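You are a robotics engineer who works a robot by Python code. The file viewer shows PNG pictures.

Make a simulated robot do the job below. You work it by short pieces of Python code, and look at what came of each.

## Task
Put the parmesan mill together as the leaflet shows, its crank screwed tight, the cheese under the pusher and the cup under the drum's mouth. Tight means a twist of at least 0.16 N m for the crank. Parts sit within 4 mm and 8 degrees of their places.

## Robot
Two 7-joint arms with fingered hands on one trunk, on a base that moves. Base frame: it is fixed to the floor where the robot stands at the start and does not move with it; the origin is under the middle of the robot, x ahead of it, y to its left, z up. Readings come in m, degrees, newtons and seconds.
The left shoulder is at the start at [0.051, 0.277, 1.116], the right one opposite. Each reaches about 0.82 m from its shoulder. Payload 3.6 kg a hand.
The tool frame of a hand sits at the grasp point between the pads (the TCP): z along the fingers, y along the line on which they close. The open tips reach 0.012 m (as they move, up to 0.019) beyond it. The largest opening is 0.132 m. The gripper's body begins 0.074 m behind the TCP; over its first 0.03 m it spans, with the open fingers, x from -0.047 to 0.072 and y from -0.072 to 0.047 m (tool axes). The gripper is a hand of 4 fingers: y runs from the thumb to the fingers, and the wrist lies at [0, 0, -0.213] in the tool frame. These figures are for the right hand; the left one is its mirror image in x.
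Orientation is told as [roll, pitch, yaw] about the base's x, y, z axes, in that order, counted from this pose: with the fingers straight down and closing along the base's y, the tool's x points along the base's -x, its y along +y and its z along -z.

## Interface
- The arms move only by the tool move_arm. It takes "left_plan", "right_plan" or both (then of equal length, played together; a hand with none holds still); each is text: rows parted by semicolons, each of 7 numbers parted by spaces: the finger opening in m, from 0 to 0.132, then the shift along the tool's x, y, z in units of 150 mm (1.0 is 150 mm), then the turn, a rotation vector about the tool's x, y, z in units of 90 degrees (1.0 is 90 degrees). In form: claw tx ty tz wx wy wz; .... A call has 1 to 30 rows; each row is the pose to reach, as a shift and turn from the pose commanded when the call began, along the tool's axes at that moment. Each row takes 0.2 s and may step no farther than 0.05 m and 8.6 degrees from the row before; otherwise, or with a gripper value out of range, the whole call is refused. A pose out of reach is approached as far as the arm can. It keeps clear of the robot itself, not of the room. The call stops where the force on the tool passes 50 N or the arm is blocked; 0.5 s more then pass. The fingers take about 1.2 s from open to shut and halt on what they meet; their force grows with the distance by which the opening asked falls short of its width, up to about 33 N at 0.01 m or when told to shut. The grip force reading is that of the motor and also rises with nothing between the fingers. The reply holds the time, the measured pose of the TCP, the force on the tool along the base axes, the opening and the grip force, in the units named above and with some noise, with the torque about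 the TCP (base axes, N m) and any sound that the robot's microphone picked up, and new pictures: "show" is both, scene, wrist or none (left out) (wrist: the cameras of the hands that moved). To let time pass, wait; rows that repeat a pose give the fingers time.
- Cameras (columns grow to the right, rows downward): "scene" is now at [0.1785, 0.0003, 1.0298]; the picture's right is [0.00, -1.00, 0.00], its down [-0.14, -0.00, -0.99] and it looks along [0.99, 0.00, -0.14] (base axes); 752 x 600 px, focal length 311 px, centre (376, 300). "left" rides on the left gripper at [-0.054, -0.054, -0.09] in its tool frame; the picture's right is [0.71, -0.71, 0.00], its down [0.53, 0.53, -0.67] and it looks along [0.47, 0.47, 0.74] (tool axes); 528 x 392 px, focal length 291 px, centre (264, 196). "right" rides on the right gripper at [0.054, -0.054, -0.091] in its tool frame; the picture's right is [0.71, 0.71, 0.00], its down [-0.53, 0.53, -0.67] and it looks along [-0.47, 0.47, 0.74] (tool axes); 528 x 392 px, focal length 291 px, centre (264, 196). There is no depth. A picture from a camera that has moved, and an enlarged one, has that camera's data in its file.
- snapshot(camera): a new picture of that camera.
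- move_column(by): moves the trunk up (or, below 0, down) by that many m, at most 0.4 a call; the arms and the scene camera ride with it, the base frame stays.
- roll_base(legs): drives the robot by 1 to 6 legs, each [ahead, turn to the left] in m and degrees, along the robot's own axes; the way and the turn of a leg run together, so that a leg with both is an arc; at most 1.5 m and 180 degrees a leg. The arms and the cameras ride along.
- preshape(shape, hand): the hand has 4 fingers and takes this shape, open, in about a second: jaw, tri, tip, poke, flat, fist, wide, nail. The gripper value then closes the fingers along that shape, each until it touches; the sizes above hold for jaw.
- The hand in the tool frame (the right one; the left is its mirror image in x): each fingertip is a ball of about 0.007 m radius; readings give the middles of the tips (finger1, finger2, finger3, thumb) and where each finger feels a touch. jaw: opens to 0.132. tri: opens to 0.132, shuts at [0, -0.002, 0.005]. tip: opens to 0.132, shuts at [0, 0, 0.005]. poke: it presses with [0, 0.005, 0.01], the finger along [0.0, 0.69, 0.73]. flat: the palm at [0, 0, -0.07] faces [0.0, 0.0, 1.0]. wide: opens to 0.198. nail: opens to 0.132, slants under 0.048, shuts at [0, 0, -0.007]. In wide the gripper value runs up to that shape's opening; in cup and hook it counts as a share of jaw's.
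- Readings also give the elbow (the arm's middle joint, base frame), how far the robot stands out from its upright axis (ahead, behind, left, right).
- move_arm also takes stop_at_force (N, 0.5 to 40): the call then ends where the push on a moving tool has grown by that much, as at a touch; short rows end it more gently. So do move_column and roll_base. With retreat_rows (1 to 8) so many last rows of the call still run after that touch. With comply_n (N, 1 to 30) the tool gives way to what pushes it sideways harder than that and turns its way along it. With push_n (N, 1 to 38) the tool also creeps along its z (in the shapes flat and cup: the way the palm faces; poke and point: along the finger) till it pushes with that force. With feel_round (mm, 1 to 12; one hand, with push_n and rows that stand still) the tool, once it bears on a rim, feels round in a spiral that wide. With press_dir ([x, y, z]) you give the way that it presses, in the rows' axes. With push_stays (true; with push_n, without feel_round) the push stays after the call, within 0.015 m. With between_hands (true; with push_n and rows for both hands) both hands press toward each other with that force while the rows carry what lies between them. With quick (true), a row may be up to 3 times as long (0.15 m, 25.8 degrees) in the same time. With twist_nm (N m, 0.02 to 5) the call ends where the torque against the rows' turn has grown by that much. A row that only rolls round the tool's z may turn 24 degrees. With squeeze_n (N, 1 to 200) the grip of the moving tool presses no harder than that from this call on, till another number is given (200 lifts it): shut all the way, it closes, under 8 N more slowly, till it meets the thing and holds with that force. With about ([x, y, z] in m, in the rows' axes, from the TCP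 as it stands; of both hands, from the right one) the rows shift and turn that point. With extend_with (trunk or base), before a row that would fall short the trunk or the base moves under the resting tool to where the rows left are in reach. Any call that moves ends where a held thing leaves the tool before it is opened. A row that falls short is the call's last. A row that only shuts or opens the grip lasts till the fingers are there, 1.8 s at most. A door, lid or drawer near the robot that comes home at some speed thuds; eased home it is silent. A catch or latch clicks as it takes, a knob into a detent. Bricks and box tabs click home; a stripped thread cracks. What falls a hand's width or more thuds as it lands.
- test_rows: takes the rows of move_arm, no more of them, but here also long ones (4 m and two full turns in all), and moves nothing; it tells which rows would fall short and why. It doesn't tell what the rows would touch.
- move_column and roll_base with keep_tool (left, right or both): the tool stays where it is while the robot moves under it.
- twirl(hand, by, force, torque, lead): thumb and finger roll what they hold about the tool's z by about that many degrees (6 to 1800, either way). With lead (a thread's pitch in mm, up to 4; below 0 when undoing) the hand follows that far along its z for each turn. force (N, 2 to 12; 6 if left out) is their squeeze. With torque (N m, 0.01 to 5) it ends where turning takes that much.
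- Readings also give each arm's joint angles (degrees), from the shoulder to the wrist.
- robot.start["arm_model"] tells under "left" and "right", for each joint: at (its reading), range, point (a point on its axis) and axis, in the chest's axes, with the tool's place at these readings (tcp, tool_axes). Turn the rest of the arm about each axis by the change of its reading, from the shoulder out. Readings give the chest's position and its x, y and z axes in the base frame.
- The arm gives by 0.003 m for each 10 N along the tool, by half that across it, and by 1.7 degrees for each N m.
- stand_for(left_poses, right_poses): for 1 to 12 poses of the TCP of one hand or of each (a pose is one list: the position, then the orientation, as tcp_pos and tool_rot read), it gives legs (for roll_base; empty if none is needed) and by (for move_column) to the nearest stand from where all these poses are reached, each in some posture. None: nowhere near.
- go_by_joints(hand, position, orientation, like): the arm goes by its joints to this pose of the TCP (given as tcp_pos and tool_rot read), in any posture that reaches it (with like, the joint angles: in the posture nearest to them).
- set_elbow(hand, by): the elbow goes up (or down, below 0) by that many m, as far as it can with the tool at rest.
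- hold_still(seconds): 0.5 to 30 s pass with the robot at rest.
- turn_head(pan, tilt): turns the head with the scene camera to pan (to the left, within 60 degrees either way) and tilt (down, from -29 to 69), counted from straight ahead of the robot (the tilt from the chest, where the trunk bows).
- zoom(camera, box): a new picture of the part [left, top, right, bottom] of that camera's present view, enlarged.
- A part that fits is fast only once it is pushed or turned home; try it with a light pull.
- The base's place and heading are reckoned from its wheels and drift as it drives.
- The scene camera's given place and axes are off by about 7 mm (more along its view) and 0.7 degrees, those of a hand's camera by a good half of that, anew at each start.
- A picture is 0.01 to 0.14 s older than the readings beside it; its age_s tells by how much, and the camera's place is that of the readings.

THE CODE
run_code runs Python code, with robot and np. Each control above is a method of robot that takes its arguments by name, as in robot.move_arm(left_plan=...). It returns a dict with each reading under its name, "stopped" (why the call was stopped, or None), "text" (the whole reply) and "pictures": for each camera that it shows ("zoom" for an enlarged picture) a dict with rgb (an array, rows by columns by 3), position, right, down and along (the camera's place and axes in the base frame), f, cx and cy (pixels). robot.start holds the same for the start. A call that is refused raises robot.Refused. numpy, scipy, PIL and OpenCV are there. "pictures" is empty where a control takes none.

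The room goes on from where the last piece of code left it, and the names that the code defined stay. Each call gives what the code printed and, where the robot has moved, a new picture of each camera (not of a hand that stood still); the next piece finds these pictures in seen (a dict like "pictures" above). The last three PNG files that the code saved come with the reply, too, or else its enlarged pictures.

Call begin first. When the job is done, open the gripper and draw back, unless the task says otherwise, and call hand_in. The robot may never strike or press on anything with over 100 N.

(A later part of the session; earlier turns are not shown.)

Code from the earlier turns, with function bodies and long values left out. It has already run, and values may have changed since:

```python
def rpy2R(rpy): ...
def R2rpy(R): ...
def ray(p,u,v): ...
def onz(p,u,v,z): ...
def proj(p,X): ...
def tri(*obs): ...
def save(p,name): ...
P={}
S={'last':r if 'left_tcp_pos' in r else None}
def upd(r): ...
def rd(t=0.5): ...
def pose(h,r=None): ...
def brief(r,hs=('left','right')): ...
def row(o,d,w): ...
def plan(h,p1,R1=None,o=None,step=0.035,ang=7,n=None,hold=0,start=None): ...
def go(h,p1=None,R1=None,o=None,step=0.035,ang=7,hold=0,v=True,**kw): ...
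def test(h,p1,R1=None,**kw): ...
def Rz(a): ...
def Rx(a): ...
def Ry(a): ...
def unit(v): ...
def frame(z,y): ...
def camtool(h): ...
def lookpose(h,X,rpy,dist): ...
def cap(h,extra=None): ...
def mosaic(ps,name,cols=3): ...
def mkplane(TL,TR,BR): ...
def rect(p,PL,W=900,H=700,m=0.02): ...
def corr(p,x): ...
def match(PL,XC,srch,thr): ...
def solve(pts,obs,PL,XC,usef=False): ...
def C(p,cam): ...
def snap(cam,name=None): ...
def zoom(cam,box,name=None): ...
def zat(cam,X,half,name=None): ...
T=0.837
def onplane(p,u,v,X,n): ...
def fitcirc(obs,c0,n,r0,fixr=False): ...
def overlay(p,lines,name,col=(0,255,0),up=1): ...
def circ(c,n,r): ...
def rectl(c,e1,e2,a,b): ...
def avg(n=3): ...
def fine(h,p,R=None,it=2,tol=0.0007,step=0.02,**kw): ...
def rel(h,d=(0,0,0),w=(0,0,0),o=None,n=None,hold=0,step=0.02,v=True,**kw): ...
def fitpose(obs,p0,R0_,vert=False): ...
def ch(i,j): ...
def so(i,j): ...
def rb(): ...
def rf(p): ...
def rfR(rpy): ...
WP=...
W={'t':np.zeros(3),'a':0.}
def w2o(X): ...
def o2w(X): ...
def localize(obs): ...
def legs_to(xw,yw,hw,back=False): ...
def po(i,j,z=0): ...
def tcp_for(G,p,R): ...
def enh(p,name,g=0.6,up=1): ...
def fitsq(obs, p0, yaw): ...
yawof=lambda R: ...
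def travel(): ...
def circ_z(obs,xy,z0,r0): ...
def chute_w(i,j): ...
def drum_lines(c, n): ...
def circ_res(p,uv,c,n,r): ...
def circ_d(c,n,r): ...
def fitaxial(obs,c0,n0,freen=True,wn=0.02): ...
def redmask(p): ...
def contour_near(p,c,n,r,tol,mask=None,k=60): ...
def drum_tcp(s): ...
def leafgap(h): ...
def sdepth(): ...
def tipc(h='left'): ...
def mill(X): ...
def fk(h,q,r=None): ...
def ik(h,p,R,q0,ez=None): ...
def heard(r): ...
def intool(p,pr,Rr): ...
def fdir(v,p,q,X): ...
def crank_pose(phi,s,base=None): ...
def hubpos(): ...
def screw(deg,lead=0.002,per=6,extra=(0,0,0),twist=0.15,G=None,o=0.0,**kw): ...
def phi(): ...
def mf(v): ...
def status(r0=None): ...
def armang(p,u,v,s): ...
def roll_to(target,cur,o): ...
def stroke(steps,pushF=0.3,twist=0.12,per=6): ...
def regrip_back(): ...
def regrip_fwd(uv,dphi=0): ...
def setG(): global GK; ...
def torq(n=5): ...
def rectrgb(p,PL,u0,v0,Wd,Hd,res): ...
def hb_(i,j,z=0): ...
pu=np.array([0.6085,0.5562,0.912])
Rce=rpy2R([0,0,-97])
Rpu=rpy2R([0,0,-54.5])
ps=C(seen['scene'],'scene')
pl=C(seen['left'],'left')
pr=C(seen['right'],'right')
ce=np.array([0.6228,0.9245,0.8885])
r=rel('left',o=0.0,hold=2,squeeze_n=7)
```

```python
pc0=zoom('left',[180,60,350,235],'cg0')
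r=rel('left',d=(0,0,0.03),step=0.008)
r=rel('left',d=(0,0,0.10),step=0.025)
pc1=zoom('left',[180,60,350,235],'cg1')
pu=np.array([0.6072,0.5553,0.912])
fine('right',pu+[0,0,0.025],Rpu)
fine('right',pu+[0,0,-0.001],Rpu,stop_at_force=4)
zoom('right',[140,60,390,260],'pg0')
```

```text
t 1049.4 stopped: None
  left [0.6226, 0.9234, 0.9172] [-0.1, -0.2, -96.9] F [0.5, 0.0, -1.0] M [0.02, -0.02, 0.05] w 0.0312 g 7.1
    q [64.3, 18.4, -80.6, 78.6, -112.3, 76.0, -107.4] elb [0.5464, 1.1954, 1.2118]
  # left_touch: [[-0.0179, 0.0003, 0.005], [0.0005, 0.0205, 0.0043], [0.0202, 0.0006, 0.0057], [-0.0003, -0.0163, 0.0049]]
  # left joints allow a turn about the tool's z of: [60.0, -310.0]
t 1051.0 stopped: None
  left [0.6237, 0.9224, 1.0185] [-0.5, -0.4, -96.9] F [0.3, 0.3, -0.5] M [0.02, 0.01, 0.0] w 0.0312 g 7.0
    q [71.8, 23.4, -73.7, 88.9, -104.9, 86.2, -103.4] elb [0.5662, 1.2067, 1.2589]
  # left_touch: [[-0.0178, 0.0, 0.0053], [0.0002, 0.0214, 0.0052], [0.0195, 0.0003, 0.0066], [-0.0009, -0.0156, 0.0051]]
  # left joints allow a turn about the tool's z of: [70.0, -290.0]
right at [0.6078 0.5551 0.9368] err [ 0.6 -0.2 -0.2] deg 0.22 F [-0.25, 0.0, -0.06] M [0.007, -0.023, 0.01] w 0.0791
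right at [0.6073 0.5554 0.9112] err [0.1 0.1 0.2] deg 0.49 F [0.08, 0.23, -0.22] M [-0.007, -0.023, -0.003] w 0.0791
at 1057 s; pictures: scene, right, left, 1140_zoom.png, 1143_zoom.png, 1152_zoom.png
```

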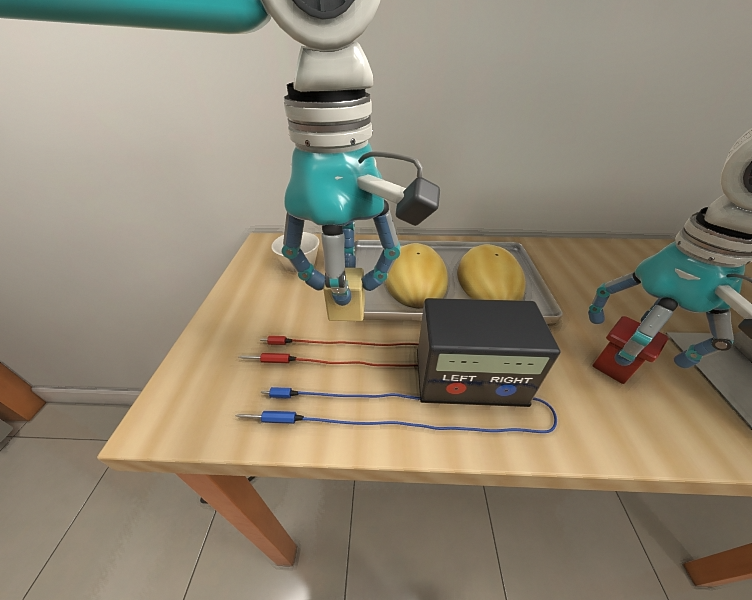

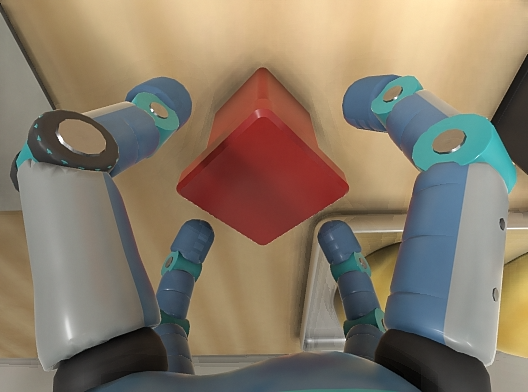

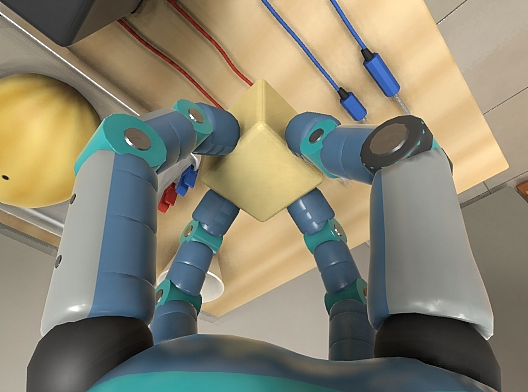

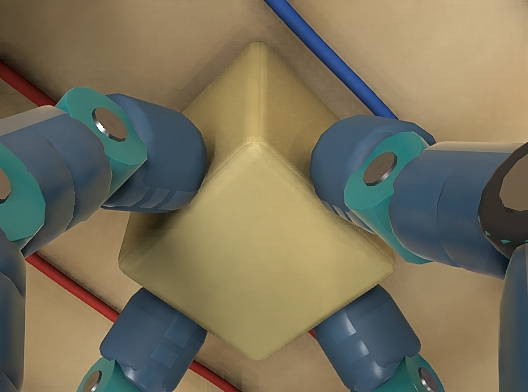

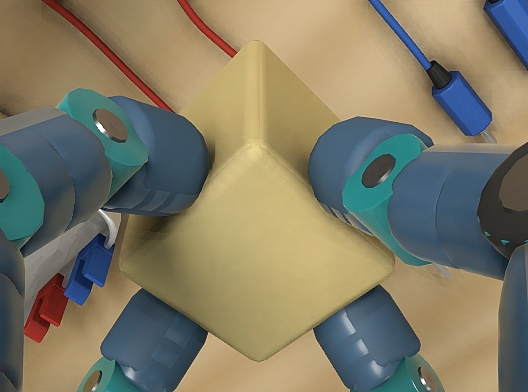

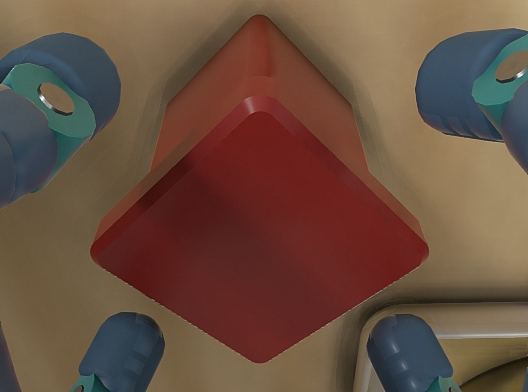

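```python
r=rel('right',o=0.0,hold=2,squeeze_n=9)
print(r['right_fingertips'])
zoom('right',[140,60,390,260],'pg1')
if 0.04<r['right_gripper_width']<0.06:
    r=rel('right',d=(0,0,0.03),step=0.008)
    r=rel('right',d=(0,0,0.06),step=0.02)
    zoom('right',[140,60,390,260],'pg2')
```

```text
t 1058.8 stopped: None
  right [0.6073, 0.5554, 0.911] [0.2, 0.2, -54.1] F [0.4, -0.5, -0.7] M [0.01, -0.02, 0.04] w 0.0486 g 9.3
    q [54.6, 58.7, -79.7, 91.2, 75.5, -63.9, 4.9] elb [0.3925, 0.4069, 1.2552]
  # left_touch: [[-0.0179, 0.0001, 0.0049], [-0.0007, 0.0211, 0.0052], [0.02, 0.0009, 0.0049], [0.0, -0.0152, 0.0052]]
  # right_touch: [[0.0258, -0.0003, 0.005], [0.0004, 0.0277, 0.0061], [-0.0269, 0.0, 0.0044], [-0.0001, -0.0255, 0.0046]]
  # right joints allow a turn about the tool's z of: [170.0, -180.0]
[[0.0311, 0.0002, 0.0048], [-0.001, 0.0323, 0.0047], [-0.0322, -0.0002, 0.0053], [-0.0003, -0.0303, 0.0046]]
t 1060.1 stopped: None
  right [0.6068, 0.5549, 0.9415] [0.2, 0.2, -54.1] F [-0.7, 0.4, -0.2] M [0.02, 0.01, 0.01] w 0.0486 g 8.6
    q [56.6, 61.5, -78.3, 95.2, 77.2, -66.9, 5.8] elb [0.3914, 0.3996, 1.2726]
  # left_touch: [[-0.0171, 0.0004, 0.0055], [-0.0002, 0.0211, 0.0043], [0.0198, 0.0, 0.0044], [0.0002, -0.0158, 0.0052]]
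  # right_touch: [[0.0255, -0.0007, 0.005], [-0.0002, 0.0273, 0.0047], [-0.028, 0.0007, 0.0048], [-0.0001, -0.025, 0.0053]]
  # right joints allow a turn about the tool's z of: [170.0, -180.0]
t 1061.4 stopped: None
  right [0.608, 0.5548, 1.0018] [0.2, 0.2, -54.1] F [0.2, -1.1, -0.8] M [0.01, -0.02, -0.01] w 0.0486 g 8.8
    q [61.4, 66.2, -76.4, 100.8, 81.9, -71.9, 6.7] elb [0.3876, 0.3903, 1.3092]
  # left_touch: [[-0.0178, 0.001, 0.0048], [-0.0002, 0.0207, 0.0051], [0.0207, 0.0003, 0.005], [-0.0004, -0.0163, 0.0054]]
  # right_touch: [[0.0251, 0.0001, 0.005], [0.0, 0.0278, 0.0043], [-0.0284, 0.0004, 0.0047], [-0.0001, -0.0265, 0.0049]]
  # right joints allow a turn about the tool's z of: [160.0, -180.0]
at 1061 s; pictures: scene, right, 1155_zoom.png, 1158_zoom.png
```

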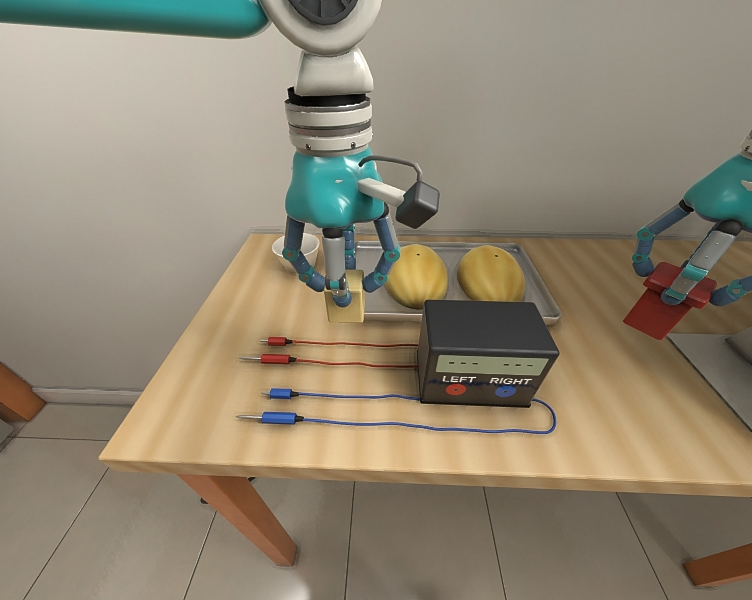

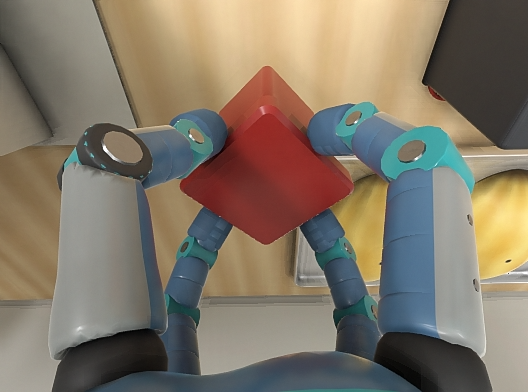

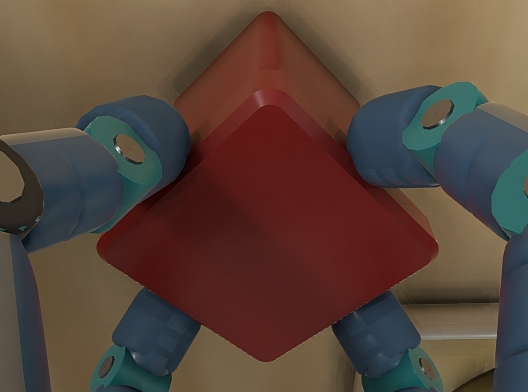

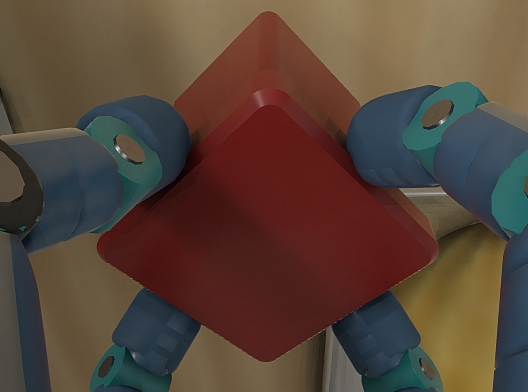

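```python
go('right',pose('right')[0]+[-0.03,0.03,0.12],step=0.03,v=False)
go('left',pose('left')[0]+[-0.02,0,0.10],step=0.03,v=False)
r=upd(robot.move_column(by=0.06));print(r['stopped'],r['chest position'])
print(test('right',rf([0.36,-0.16,1.30]),rfR([0,0,0]))['text'])
print(test('left',rf([0.38,0.24,1.28]),rfR([0,0,-20]))['text'])
go('right',rf([0.36,-0.18,1.30]),rfR([0,0,0]),step=0.03)
go('left',rf([0.38,0.24,1.28]),rfR([0,0,-20]),step=0.03)
for d in (0.55,0.57):
  for z in (1.10,1.20):
    for h,y in (('left',-48),('left',-138),('right',42),('right',-48)):
        import io,contextlib
        with contextlib.redirect_stdout(io.StringIO()): t=test(h,rf([d,0,z]),rfR([0,0,y]))
        print(d,z,h,y,t['text'][:130].replace('\n',' '))
```

```text
None [0.1985, 0.9285, 1.3908]
every row is in reach
right fingertips at the last pose, as now bent (base frame): [[0.508, 0.742, 1.295], [0.542, 0.77, 1.295], [0.57, 0.735, 1.295], [0.535, 0.709, 1.295]]
every row is in reach
right fingertips at the last pose, as now bent (base frame): [[0.508, 0.742, 1.295], [0.542, 0.77, 1.295], [0.57, 0.735, 1.295], [0.535, 0.709, 1.295]]
every row is in reach
left fingertips at the last pose, as now bent (base frame): [[0.616, 1.126, 1.275], [0.606, 1.159, 1.275], [0.574, 1.147, 1.275], [0.586, 1.117, 1.275]]
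every row is in reach
left fingertips at the last pose, as now bent (base frame): [[0.616, 1.126, 1.275], [0.606, 1.159, 1.275], [0.574, 1.147, 1.275], [0.586, 1.117, 1.275]]
t 1067.4 stopped: None
  right [0.5358, 0.7181, 1.2976] [-0.1, 0.0, -5.8] F [0.5, -1.4, -0.2] M [0.01, -0.01, -0.01] w 0.0491 g 9.0
    q [83.8, 56.6, -56.3, 120.7, 104.0, -101.0, -6.3] elb [0.449, 0.4504, 1.4542]
  # left_touch: [[-0.0185, 0.0006, 0.005], [0.0003, 0.0207, 0.0059], [0.0199, -0.0001, 0.0043], [0.0001, -0.0153, 0.0046]]
  # right_touch: [[0.0263, 0.0007, 0.0046], [0.0005, 0.0277, 0.0055], [-0.0282, 0.0001, 0.0043], [0.0, -0.0259, 0.0049]]
  # right joints allow a turn about the tool's z of: [180.0, -160.0]
    err mm [-1.  -1.3 -2.4] deg 0.3
t 1070.1 stopped: None
  left [0.5965, 1.1388, 1.2806] [0.1, -0.3, -25.3] F [-0.2, 0.2, -1.6] M [-0.02, -0.05, 0.02] w 0.0316 g 7.0
    q [80.9, 69.9, -60.5, 120.7, -77.0, 95.7, -40.6] elb [0.4917, 1.4058, 1.4614]
  # left_touch: [[-0.0189, -0.0001, 0.0054], [0.0003, 0.0209, 0.0057], [0.0201, -0.0001, 0.0049], [0.0, -0.0161, 0.0051]]
  # right_touch: [[0.0261, -0.0006, 0.0052], [0.0007, 0.0287, 0.005], [-0.0282, -0.0001, 0.0048], [0.0011, -0.0259, 0.0053]]
  # left joints allow a turn about the tool's z of: [130.0, -210.0]
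    err mm [-0.5  3.2  0.6] deg 0.4
0.55 1.1 left -48 every row is in reach left fingertips at the last pose, as now bent (base frame): [[0.756, 0.86, 1.094], [0.762, 0.893, 1.094], [0
0.55 1.1 left -138 left hand would fall short: row 6 (row 6: joint 7 at its end (1 is at the shoulder); short by 0.011 m and 4.0 degrees; another pos
0.55 1.1 right 42 every row is in reach right fingertips at the last pose, as now bent (base frame): [[0.719, 0.863, 1.098], [0.725, 0.907, 1.098], 
0.55 1.1 right -48 every row is in reach right fingertips at the last pose, as now bent (base frame): [[0.725, 0.906, 1.098], [0.769, 0.901, 1.098], 
0.55 1.2 left -48 every row is in reach left fingertips at the last pose, as now bent (base frame): [[0.756, 0.86, 1.194], [0.762, 0.893, 1.194], [0
0.55 1.2 left -138 left hand would fall short: row 6 (row 6: joint 7 at its end (1 is at the shoulder); short by 0.006 m and 2.0 degrees; another pos
0.55 1.2 right 42 every row is in reach right fingertips at the last pose, as now bent (base frame): [[0.718, 0.863, 1.198], [0.724, 0.907, 1.198], 
0.55 1.2 right -48 every row is in reach right fingertips at the last pose, as now bent (base frame): [[0.725, 0.907, 1.198], [0.769, 0.901, 1.198], 
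0.57 1.1 left -48 every row is in reach left fingertips at the last pose, as now bent (base frame): [[0.775, 0.858, 1.094], [0.782, 0.891, 1.094], [
0.57 1.1 left -138 left hand would fall short: row 6 (row 6: joint 7 at its end (1 is at the shoulder); short by 0.024 m and 8.0 degrees; another pos
0.57 1.1 right 42 right hand would fall short: row 6 (row 6: the arm is stretched; short by 0.004 m and 0.0 degrees; the last pose is in reach with 
0.57 1.1 right -48 right hand would fall short: row 6 (row 6: the arm is stretched; short by 0.004 m and 0.0 degrees; the last pose is in reach with 
0.57 1.2 left -48 every row is in reach left fingertips at the last pose, as now bent (base frame): [[0.776, 0.858, 1.194], [0.782, 0.891, 1.194], [
0.57 1.2 left -138 left hand would fall short: row 6 (row 6: joint 7 at its end (1 is at the shoulder); short by 0.018 m and 7.0 degrees; another pos
0.57 1.2 right 42 every row is in reach right fingertips at the last pose, as now bent (base frame): [[0.738, 0.861, 1.198], [0.744, 0.906, 1.198], 
0.57 1.2 right -48 every row is in reach right fingertips at the last pose, as now bent (base frame): [[0.745, 0.905, 1.198], [0.789, 0.899, 1.198],
at 1070 s; pictures: scene, right, left
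```

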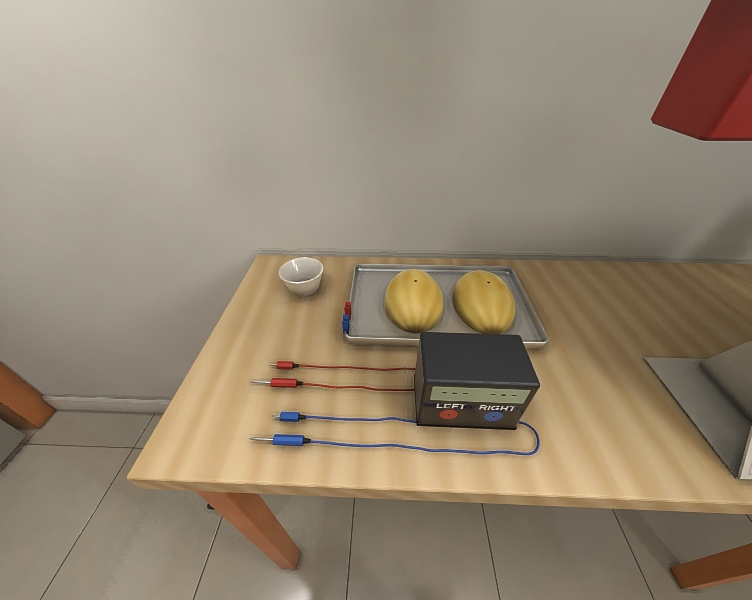

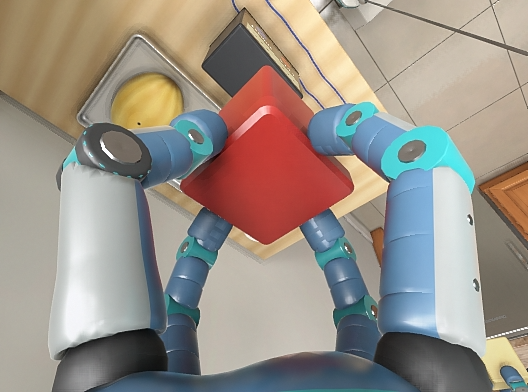

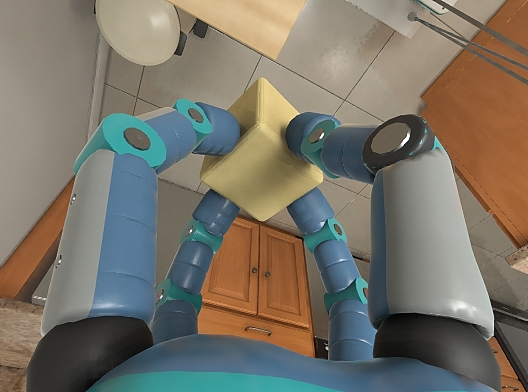

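```python
print(WP,W)
r=upd(robot.turn_head(pan=-50,tilt=35));P['loc']=C(r['pictures']['scene'],'scene')
for k in WP: print(k,proj(P['loc'],w2o(WP[k])))
```

```text
{'LTL': array([0.6049, 0.4112, 1.1113]), 'LTR': array([0.5764, 0.0079, 1.1061]), 'LBR': array([0.4276, 0.0216, 0.8444]), 'PEG': array([ 0.6975, -0.0231,  0.949 ]), 'STUD': array([0.8644, 0.161 , 0.94  ]), 'POST': array([ 0.7004, -0.0188,  0.9227]), 'HP': array([ 0.7014, -0.019 ,  1.0387]), 'LBL': array([0.4678, 0.4345, 0.842 ])} {'t': array([0.0001, 0.0159, 0.    ]), 'a': np.float64(-1.227004073217298)}
LTL [381.6071 214.1198]
LTR [483.8158 174.5475]
LBR [517.4018 284.789 ]
PEG [438.3795 222.0732]
STUD [357.435  231.5558]
POST [435.9532 230.5748]
HP [439.9382 191.8955]
LBL [433.2594 372.4277]
at 1072 s; pictures: scene
```

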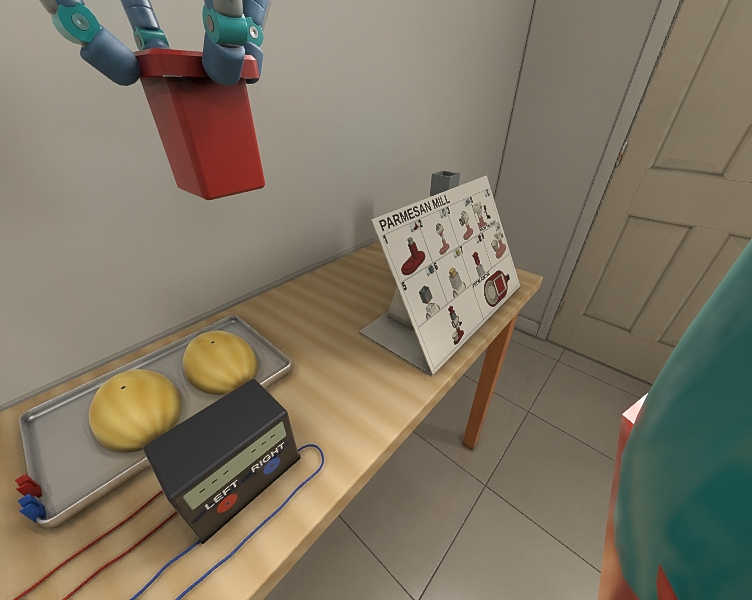

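```python
p=P['loc']
localize([(p,'LTL',(372,219)),(p,'LTR',(486,176)),(p,'LBR',(520,287)),(p,'LBL',(433,374))])
L=legs_to(0.04,-0.35,0,back=True);print(L)
print(S['last']['stands out'])
```

```text
drift [-0.0066  0.0397 -2.3906] res [ 5.2 -3.1 -1.  -0.2 -1.5  0.9 -4.   2.7] robot in world [0.1649 0.9011 0.    ] -3.109428384605974
[[0, 87.40742401097475], [-1.2573284665214297, 0], [0, -84.29799562636876]]
[0.434, 0.26, 0.568, 0.519]
at 1072 s; pictures: none, as the robot has not moved
```

```python
r=upd(robot.roll_base(legs=[[-0.06,0]]));print(r['stopped'])
L=legs_to(0.11,-0.36,60,back=True);print(L)
r=upd(robot.roll_base(legs=L));print(r['stopped'],r['robot x, y, heading'],r['left_gripper_width'],r['right_gripper_width'])
r=upd(robot.turn_head(pan=-10,tilt=35));P['loc']=C(r['pictures']['scene'],'scene')
for k in WP: print(k,proj(P['loc'],w2o(WP[k])))
```

```text
None
[[0, 93.39660951133908], [-1.2608511750722893, 0], [0, -30.187181126733094]]
None [0.1195, -0.326, 59.9] 0.0317 0.0491
LTL [336.3566 182.7273]
LTR [477.4386 249.3409]
LBR [381.9417 422.2521]
PEG [519.673  319.9788]
STUD [487.9861 260.0231]
POST [514.6618 329.7611]
HP [533.0317 273.2974]
LBL [293.05   299.8277]
at 1087 s; pictures: scene, right, left
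```

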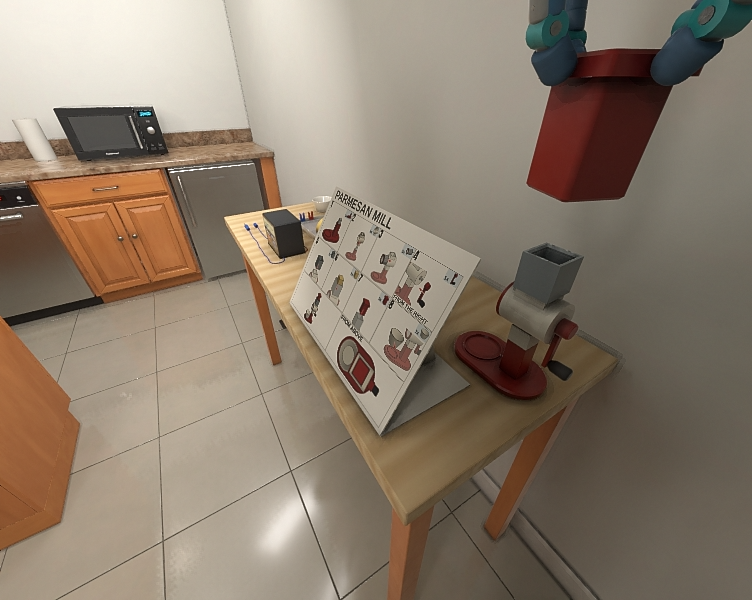

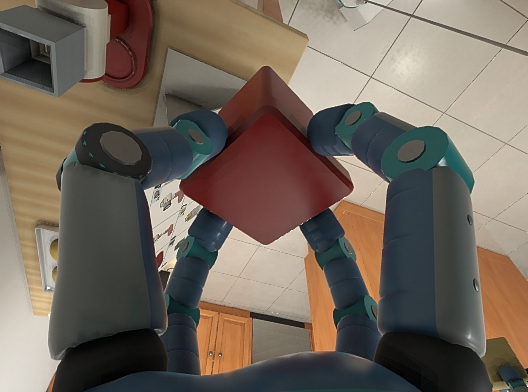

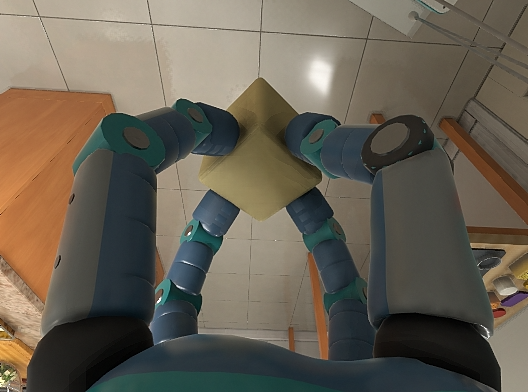

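```python
p=P['loc']
localize([(p,'LTL',(336,187)),(p,'LTR',(481,259)),(p,'LBR',(381,437)),(p,'LBL',(289,304))])
zoom('scene',[285,240,445,368],'lf')
zoom('scene',[440,235,640,410],'ml')
L=legs_to(0.15,-0.48,40,back=True);print(L)
print(legs_to(0.15,-0.48,40))
```

```text
drift [-0.0252  0.0243 -2.7318] res [-1.  -1.4  0.3 -0.7 -0.6  0.2  1.6  1.4] robot in world [ 0.1612 -0.3429  0.    ] 62.53181487444009
[[0, 22.794310972644354], [-0.1375859547690432, 0], [0, -45.32612584708443]]
[[0, -157.20568902735565], [0.1375859547690432, 0], [0, 134.67387415291557]]
at 1087 s; pictures: 1190_zoom.png, 1191_zoom.png
```

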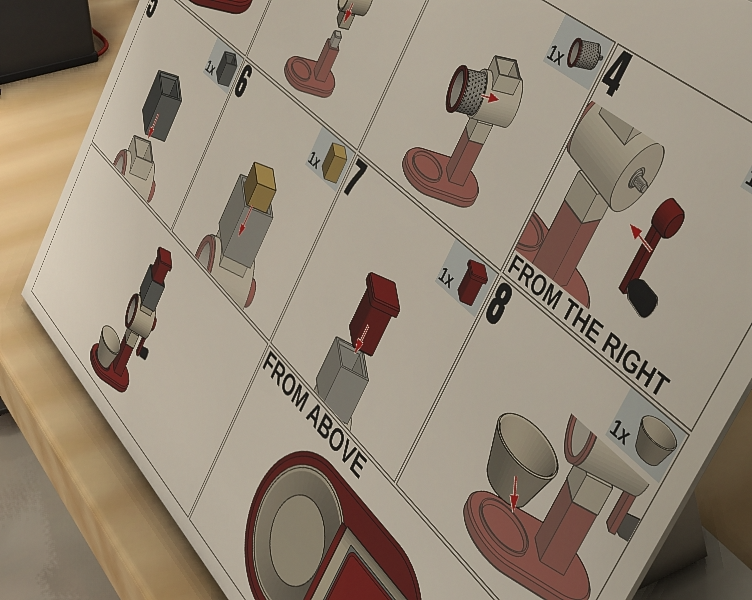

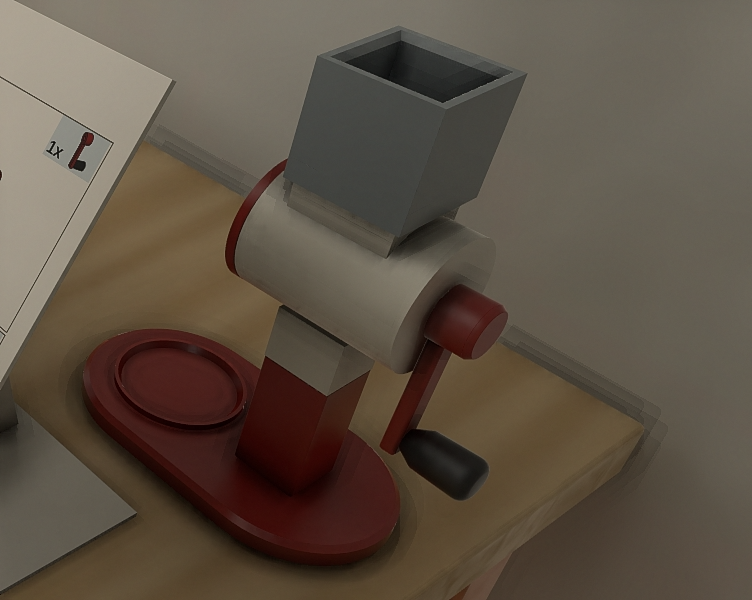

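```python
L=legs_to(0.14,-0.487,40,back=True);print(L)
r=upd(robot.roll_base(legs=L+[[0.12,0]]));print(r['stopped'],r['robot x, y, heading'],r['left_gripper_width'],r['right_gripper_width'])
r=upd(robot.turn_head(pan=0,tilt=40));P['loc']=C(r['pictures']['scene'],'scene')
for k in WP: print(k,proj(P['loc'],w2o(WP[k])))
```

```text
[[0, 19.09618868500999], [-0.1456808643162702, 0], [0, -41.628003559450065]]
None [0.1728, -0.3837, 37.0] 0.0316 0.049
LTL [184.4092 156.8683]
LTR [311.3103 222.7925]
LBR [252.8505 415.8138]
PEG [388.9696 288.7564]
STUD [371.5297 229.1667]
POST [387.752 298.767]
HP [389.7149 240.8213]
LBL [165.1066 295.4682]
at 1094 s; pictures: scene, right, left
```

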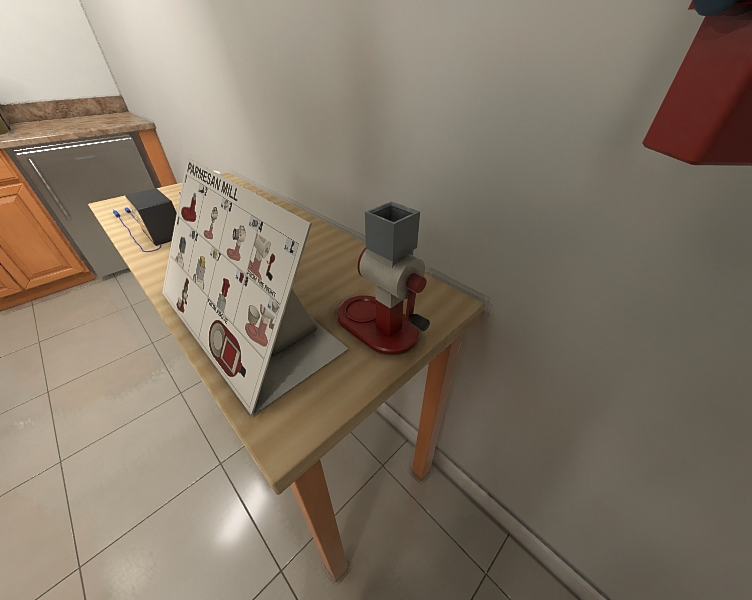

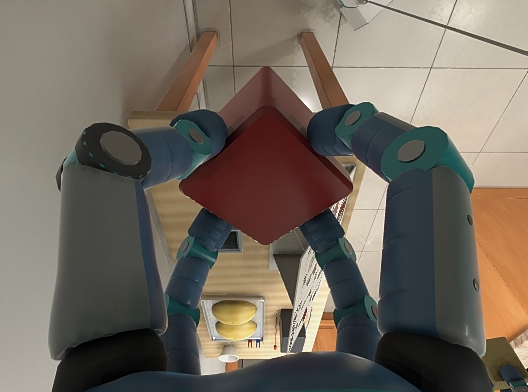

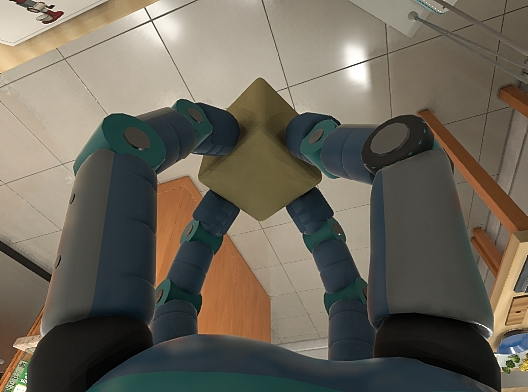

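```python
p=P['loc']
localize([(p,'LTL',(188,161)),(p,'LTR',(312,222)),(p,'LBR',(251,416)),(p,'LBL',(163,294))])
o,h=rb()
leg=onz(p,338,582,0);print('leg in robot frame',Rz(-h)@(leg-o))
print('corner',Rz(-h)@(onz(p,277,487,T)-o))
print('hopper',Rz(-h)@(onz(p,392,211,1.0887)-o))
```

```text
drift [-0.0261  0.0277 -3.1369] res [-2.5 -4.2 -1.   1.2  1.1  0.1  3.   1. ] robot in world [ 0.221  -0.3999  0.    ] 40.136919459515234
leg in robot frame [0.3731 0.1224 0.    ]
corner [0.3355 0.1291 0.837 ]
hopper [ 0.612  -0.0201  1.0887]
at 1094 s; pictures: none, as the robot has not moved
```

```python
r=upd(robot.roll_base(legs=[[0.07,0]]));print(r['stopped'],r['robot x, y, heading'])
o,h=rb();ht=o+Rz(h)@np.array([0.542,-0.02,1.0887]);ht[2]=1.0887
zat('scene',ht,0.06,'h1')
print(ht)
```

```text
None [0.2352, -0.3429, 37.4]
[ 0.6779 -0.0296  1.0887]
at 1096 s; pictures: scene, right, left, 1197_zoom.png
```

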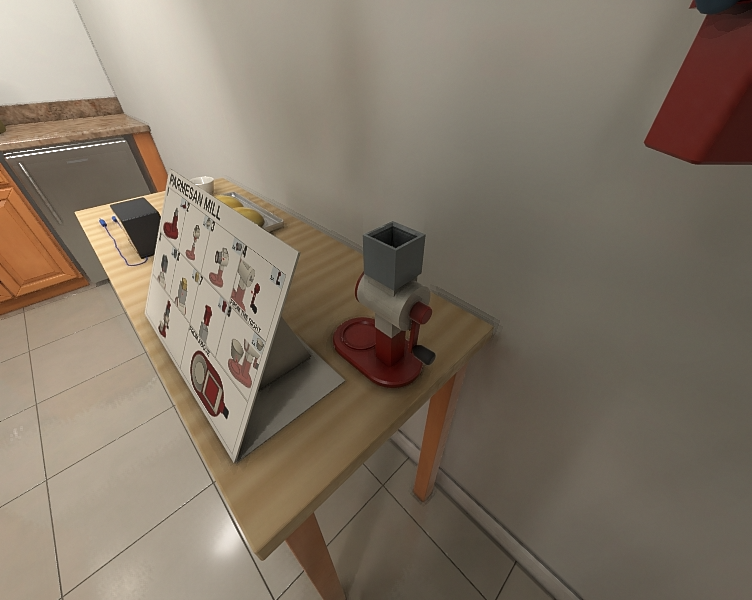

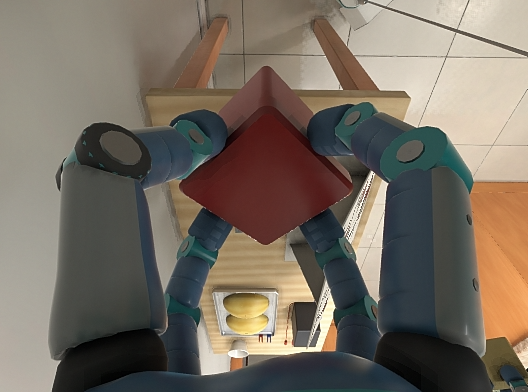

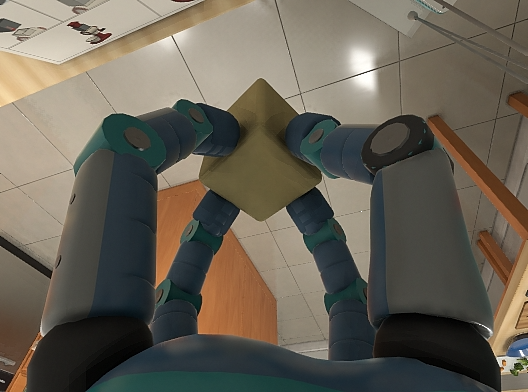

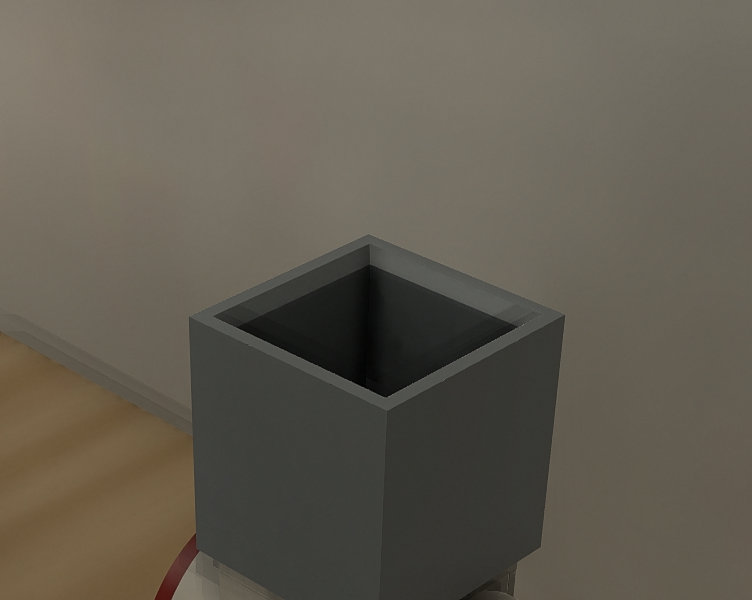

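```python
uv=[(189,317),(369,234),(565,315),(387,410)]
c=np.array([onz(P['h1'],*u,1.0887) for u in uv]);print(c,[np.linalg.norm(c[i]-c[i-1]) for i in range(4)])
ht=c.mean(0);e=(c[1]-c[0])+(c[2]-c[3]);e2=(c[0]-c[3])+(c[1]-c[2])
y1=np.degrees(np.arctan2(e[1],e[0]));y2=np.degrees(np.arctan2(e2[1],e2[0]))-90;print(ht,y1,y2)
hy=(y1+y2)/2
Rl=rpy2R([0,0,hy])
tg=ht+[0,0,0.051+0.04]
print(test('left',tg,Rl)['stopped'],test('left',ht+[0,0,0.012],Rl)['stopped'])
print(pose('right')[0],pose('left')[0])
```

```text
[[ 0.6474 -0.0019  1.0887]
 [ 0.7046 -0.0089  1.0887]
 [ 0.6969 -0.0658  1.0887]
 [ 0.6405 -0.0584  1.0887]] [np.float64(0.05691791243681711), np.float64(0.05764988216987501), np.float64(0.05741974596008663), np.float64(0.05692084064705914)]
[ 0.6723 -0.0337  1.0887] -7.202231095365565 -7.328450885431266
every row is in reach
left fingertips at the last pose, as now bent (base frame): [[0.696, -0.036, 1.171], [0.677, -0.009, 1.171], [0.651, -0.031, 1.171], [0.671, -0.054, 1.171]]
every row is in reach
left fingertips at the last pose, as now bent (base frame): [[0.695, -0.037, 1.092], [0.677, -0.009, 1.092], [0.651, -0.031, 1.092], [0.671, -0.055, 1.092]]
None None
[ 0.6235 -0.2688  1.2993] [0.3815 0.0809 1.2829]
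at 1096 s; pictures: scene
```

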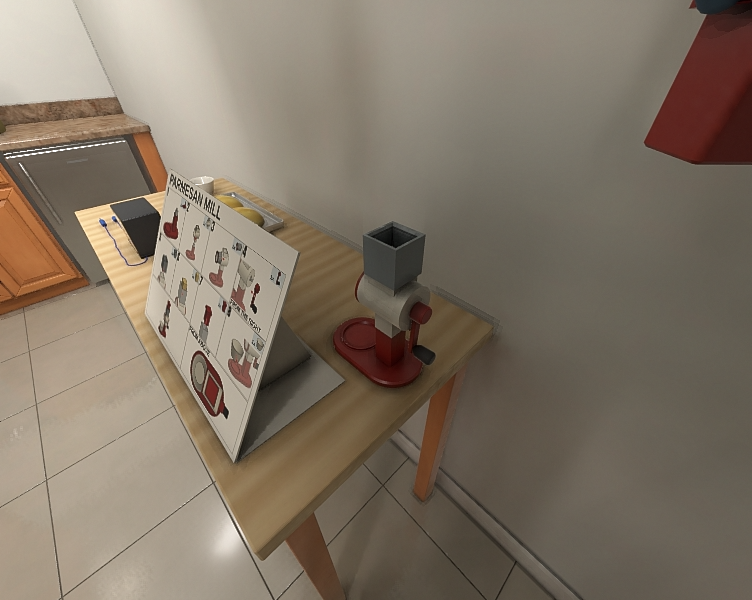

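```python
go('left',np.array([ht[0],ht[1],1.25]),Rl,step=0.03)
gc=np.array([0.0008,0.0025,0.0])
def cheese_tcp(dz): return ht+[0,0,0.051+dz]-Rl@gc
fine('left',cheese_tcp(0.025),Rl)
print(leafgap('left'))
zat('scene',ht+[0,0,0.02],0.06,'h2')
zoom('left',[150,10,380,183],'h3')
```

```text
t 1099.4 stopped: None
  left [0.6741, -0.0342, 1.2469] [0.1, 0.3, -7.4] F [-0.6, -0.1, -1.0] M [0.02, -0.03, 0.0] w 0.0319 g 6.3
    q [97.2, 8.6, -70.0, 42.5, -88.6, 94.6, -81.8] elb [0.3894, 0.0154, 1.439]
  # left_touch: [[-0.0196, 0.0001, 0.0048], [-0.0002, 0.021, 0.0053], [0.0188, -0.0004, 0.0044], [0.0005, -0.0155, 0.0045]]
  # right_touch: [[0.0258, 0.0, 0.0054], [-0.0003, 0.028, 0.0049], [-0.0282, -0.0002, 0.0048], [0.0002, -0.026, 0.0054]]
  # left joints allow a turn about the tool's z of: [90.0, -250.0]
    err mm [ 1.8 -0.5 -3.1] deg 0.3
left at [ 0.6736 -0.0366  1.1641] err [ 0.8 -0.3 -0.6] deg 0.32 F [0.18, -0.02, -0.83] M [-0.007, 0.013, -0.003] w 0.0312
(0.183, array([ 0.673, -0.035,  1.377]))
at 1105 s; pictures: scene, left, 1212_zoom.png, 1213_zoom.png
```

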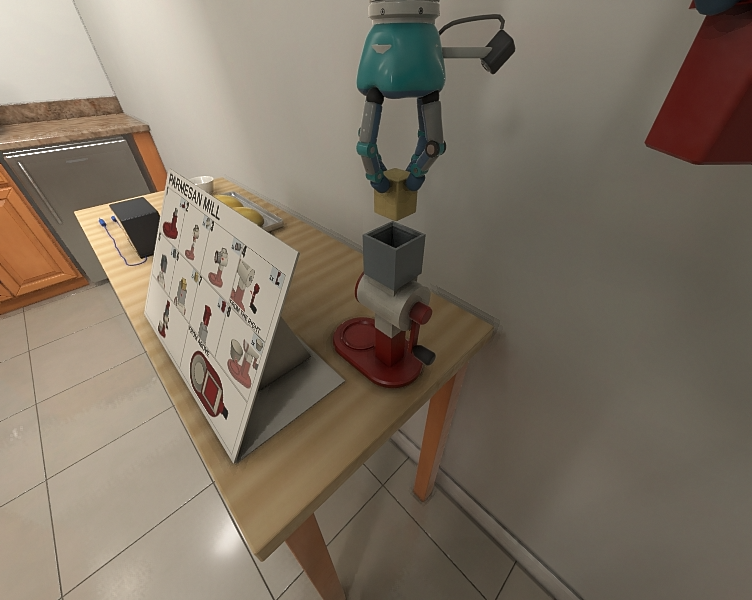

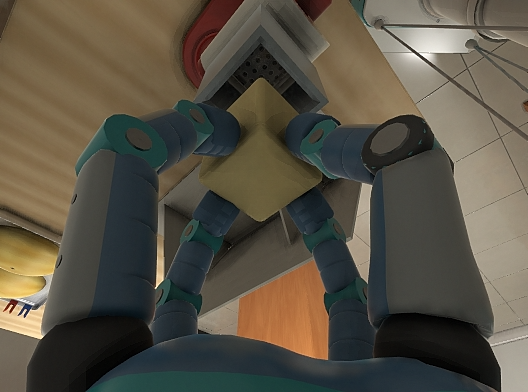

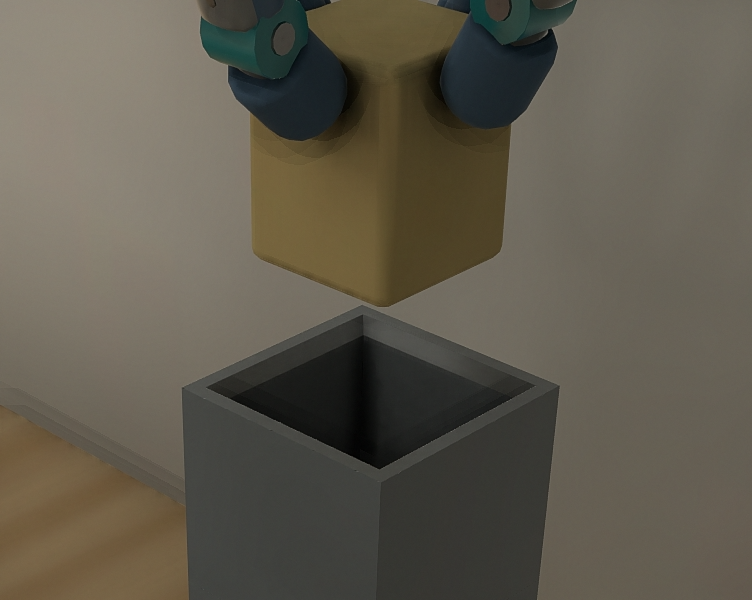

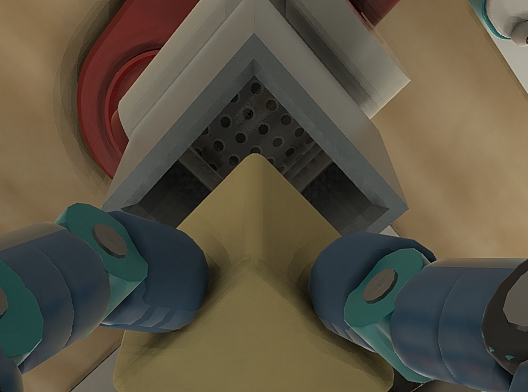

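```python
a=np.array([onz(P['h3'],*u,1.0887) for u in [(101,211),(254,33),(409,208)]]);print(a,(a[0]+a[2])/2,np.linalg.norm(a[0]-a[2])/2**.5)
print(tri((P['h3'],254,33),(P['h2'],560,385)),tri((P['h3'],101,211),(P['h2'],362,305)),tri((P['h3'],409,208),(P['h2'],380,483)))
print('cheese corner',tri((P['h3'],255,154),(P['h2'],502,252)))
print('cheese bottom centre (scene)',(onz(P['h2'],252,256,1.1131)+onz(P['h2'],503,251,1.1131))/2, pose('left')[0]+pose('left')[1]@gc)
ht2=(a[0]+a[2])/2
if np.linalg.norm(ht2-ht)<0.003:
    ht=(ht+ht2)/2
    fine('left',cheese_tcp(0.004),Rl,stop_at_force=3)
    zat('scene',ht+[0,0,0.01],0.06,'h4')
    zoom('left',[150,10,380,183],'h5')
```

```text
[[ 0.7048 -0.0077  1.0887]
 [ 0.6979 -0.0651  1.0887]
 [ 0.6414 -0.0579  1.0887]] [ 0.6731 -0.0328  1.0887] 0.05720131082006595
(array([ 0.6979, -0.065 ,  1.0883]), [0.0, 0.0]) (array([ 0.7049, -0.0079,  1.0883]), [0.0004, 0.0004]) (array([ 0.641 , -0.0577,  1.0881]), [0.0001, 0.0001])
cheese corner (array([ 0.6882, -0.0533,  1.1186]), [0.0003, 0.0003])
cheese bottom centre (scene) [ 0.6829 -0.0269  1.1131] [ 0.6731 -0.034   1.1641]
left at [ 0.6737 -0.0355  1.1439] err [0.5 0.3 0.2] deg 0.4 F [0.24, -0.16, -0.85] M [0.013, -0.023, -0.023] w 0.0322
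at 1108 s; pictures: scene, left, 1220_zoom.png, 1221_zoom.png
```

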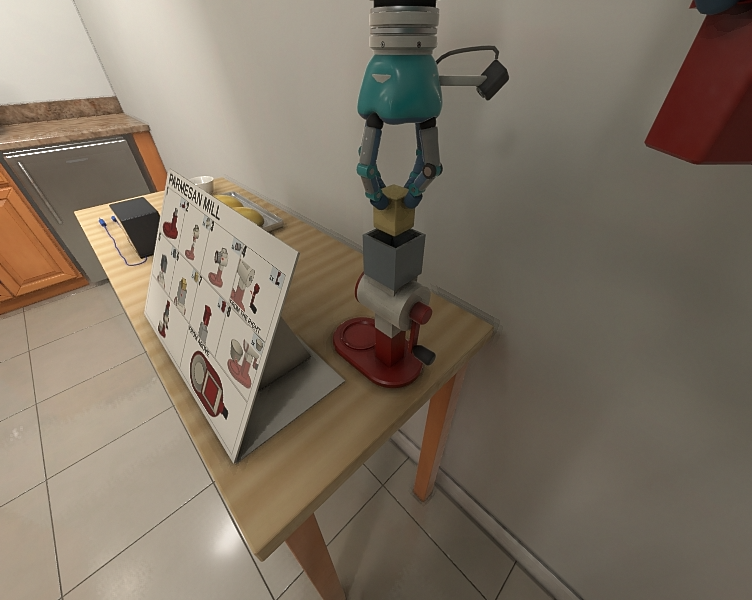

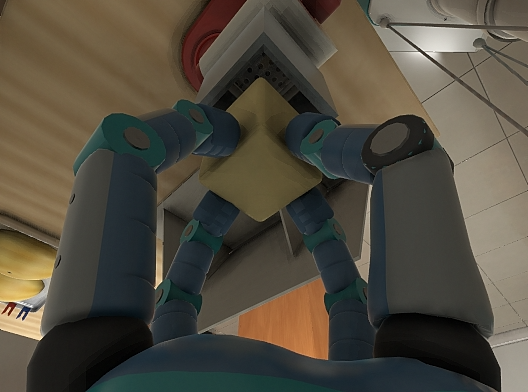

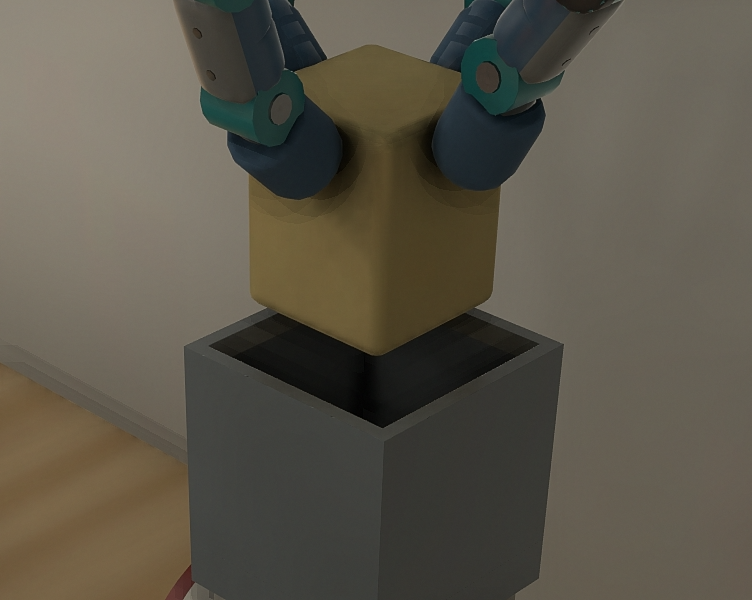

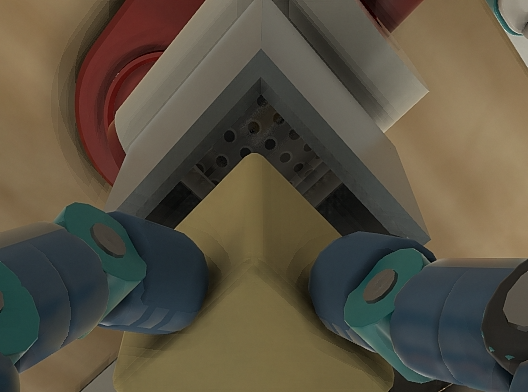

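```python
p0=pose('left')[0]
r=go('left',p0+[0,-0.0003,-0.018],Rl,step=0.005,stop_at_force=2.5);print(heard(r))
if not r['stopped']:
    r=go('left',np.array([p0[0],p0[1]-0.0003,1.1045]),Rl,step=0.004,stop_at_force=2.5);print(heard(r))
zat('scene',ht+[0,0,0.0],0.06,'h4')
zoom('left',[150,10,380,183],'h5')
```

```text
t 1109.6 stopped: None
  left [0.6733, -0.0356, 1.1265] [0.4, 0.0, -7.3] F [0.6, 0.2, 0.1] M [-0.02, 0.01, 0.02] w 0.0322 g 7.0
    q [86.9, 4.5, -75.7, 41.2, -93.4, 83.8, -81.9] elb [0.3914, 0.0099, 1.374]
  # left_touch: [[-0.0172, -0.0005, 0.0035], [0.0, 0.0219, 0.0048], [0.0192, 0.0007, 0.0055], [-0.0003, -0.0157, 0.0047]]
  # right_touch: [[0.0267, 0.0002, 0.0049], [-0.0004, 0.0273, 0.0051], [-0.0285, 0.0001, 0.0063], [0.0006, -0.0265, 0.0048]]
  # left joints allow a turn about the tool's z of: [90.0, -250.0]
    err mm [-0.4  0.2  0.6] deg 0.4
[]
t 1111.3 stopped: None
  left [0.6746, -0.036, 1.1036] [-0.1, 0.1, -7.0] F [-1.0, -0.3, -0.6] M [0.01, 0.02, -0.01] w 0.0317 g 7.1
    q [85.2, 2.4, -76.4, 37.5, -93.7, 81.9, -83.5] elb [0.3872, 0.0003, 1.366]
  # left_touch: [[-0.0193, -0.0002, 0.0047], [-0.0001, 0.0209, 0.0047], [0.0187, -0.0003, 0.0048], [0.0001, -0.0163, 0.0047]]
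  # right_touch: [[0.026, -0.0008, 0.0043], [-0.0004, 0.0283, 0.0047], [-0.0277, 0.0004, 0.0053], [-0.0001, -0.0269, 0.0054]]
  # left joints allow a turn about the tool's z of: [80.0, -250.0]
    err mm [ 0.9 -0.2 -0.9] deg 0.3
[]
at 1111 s; pictures: scene, left, 1226_zoom.png, 1227_zoom.png
```

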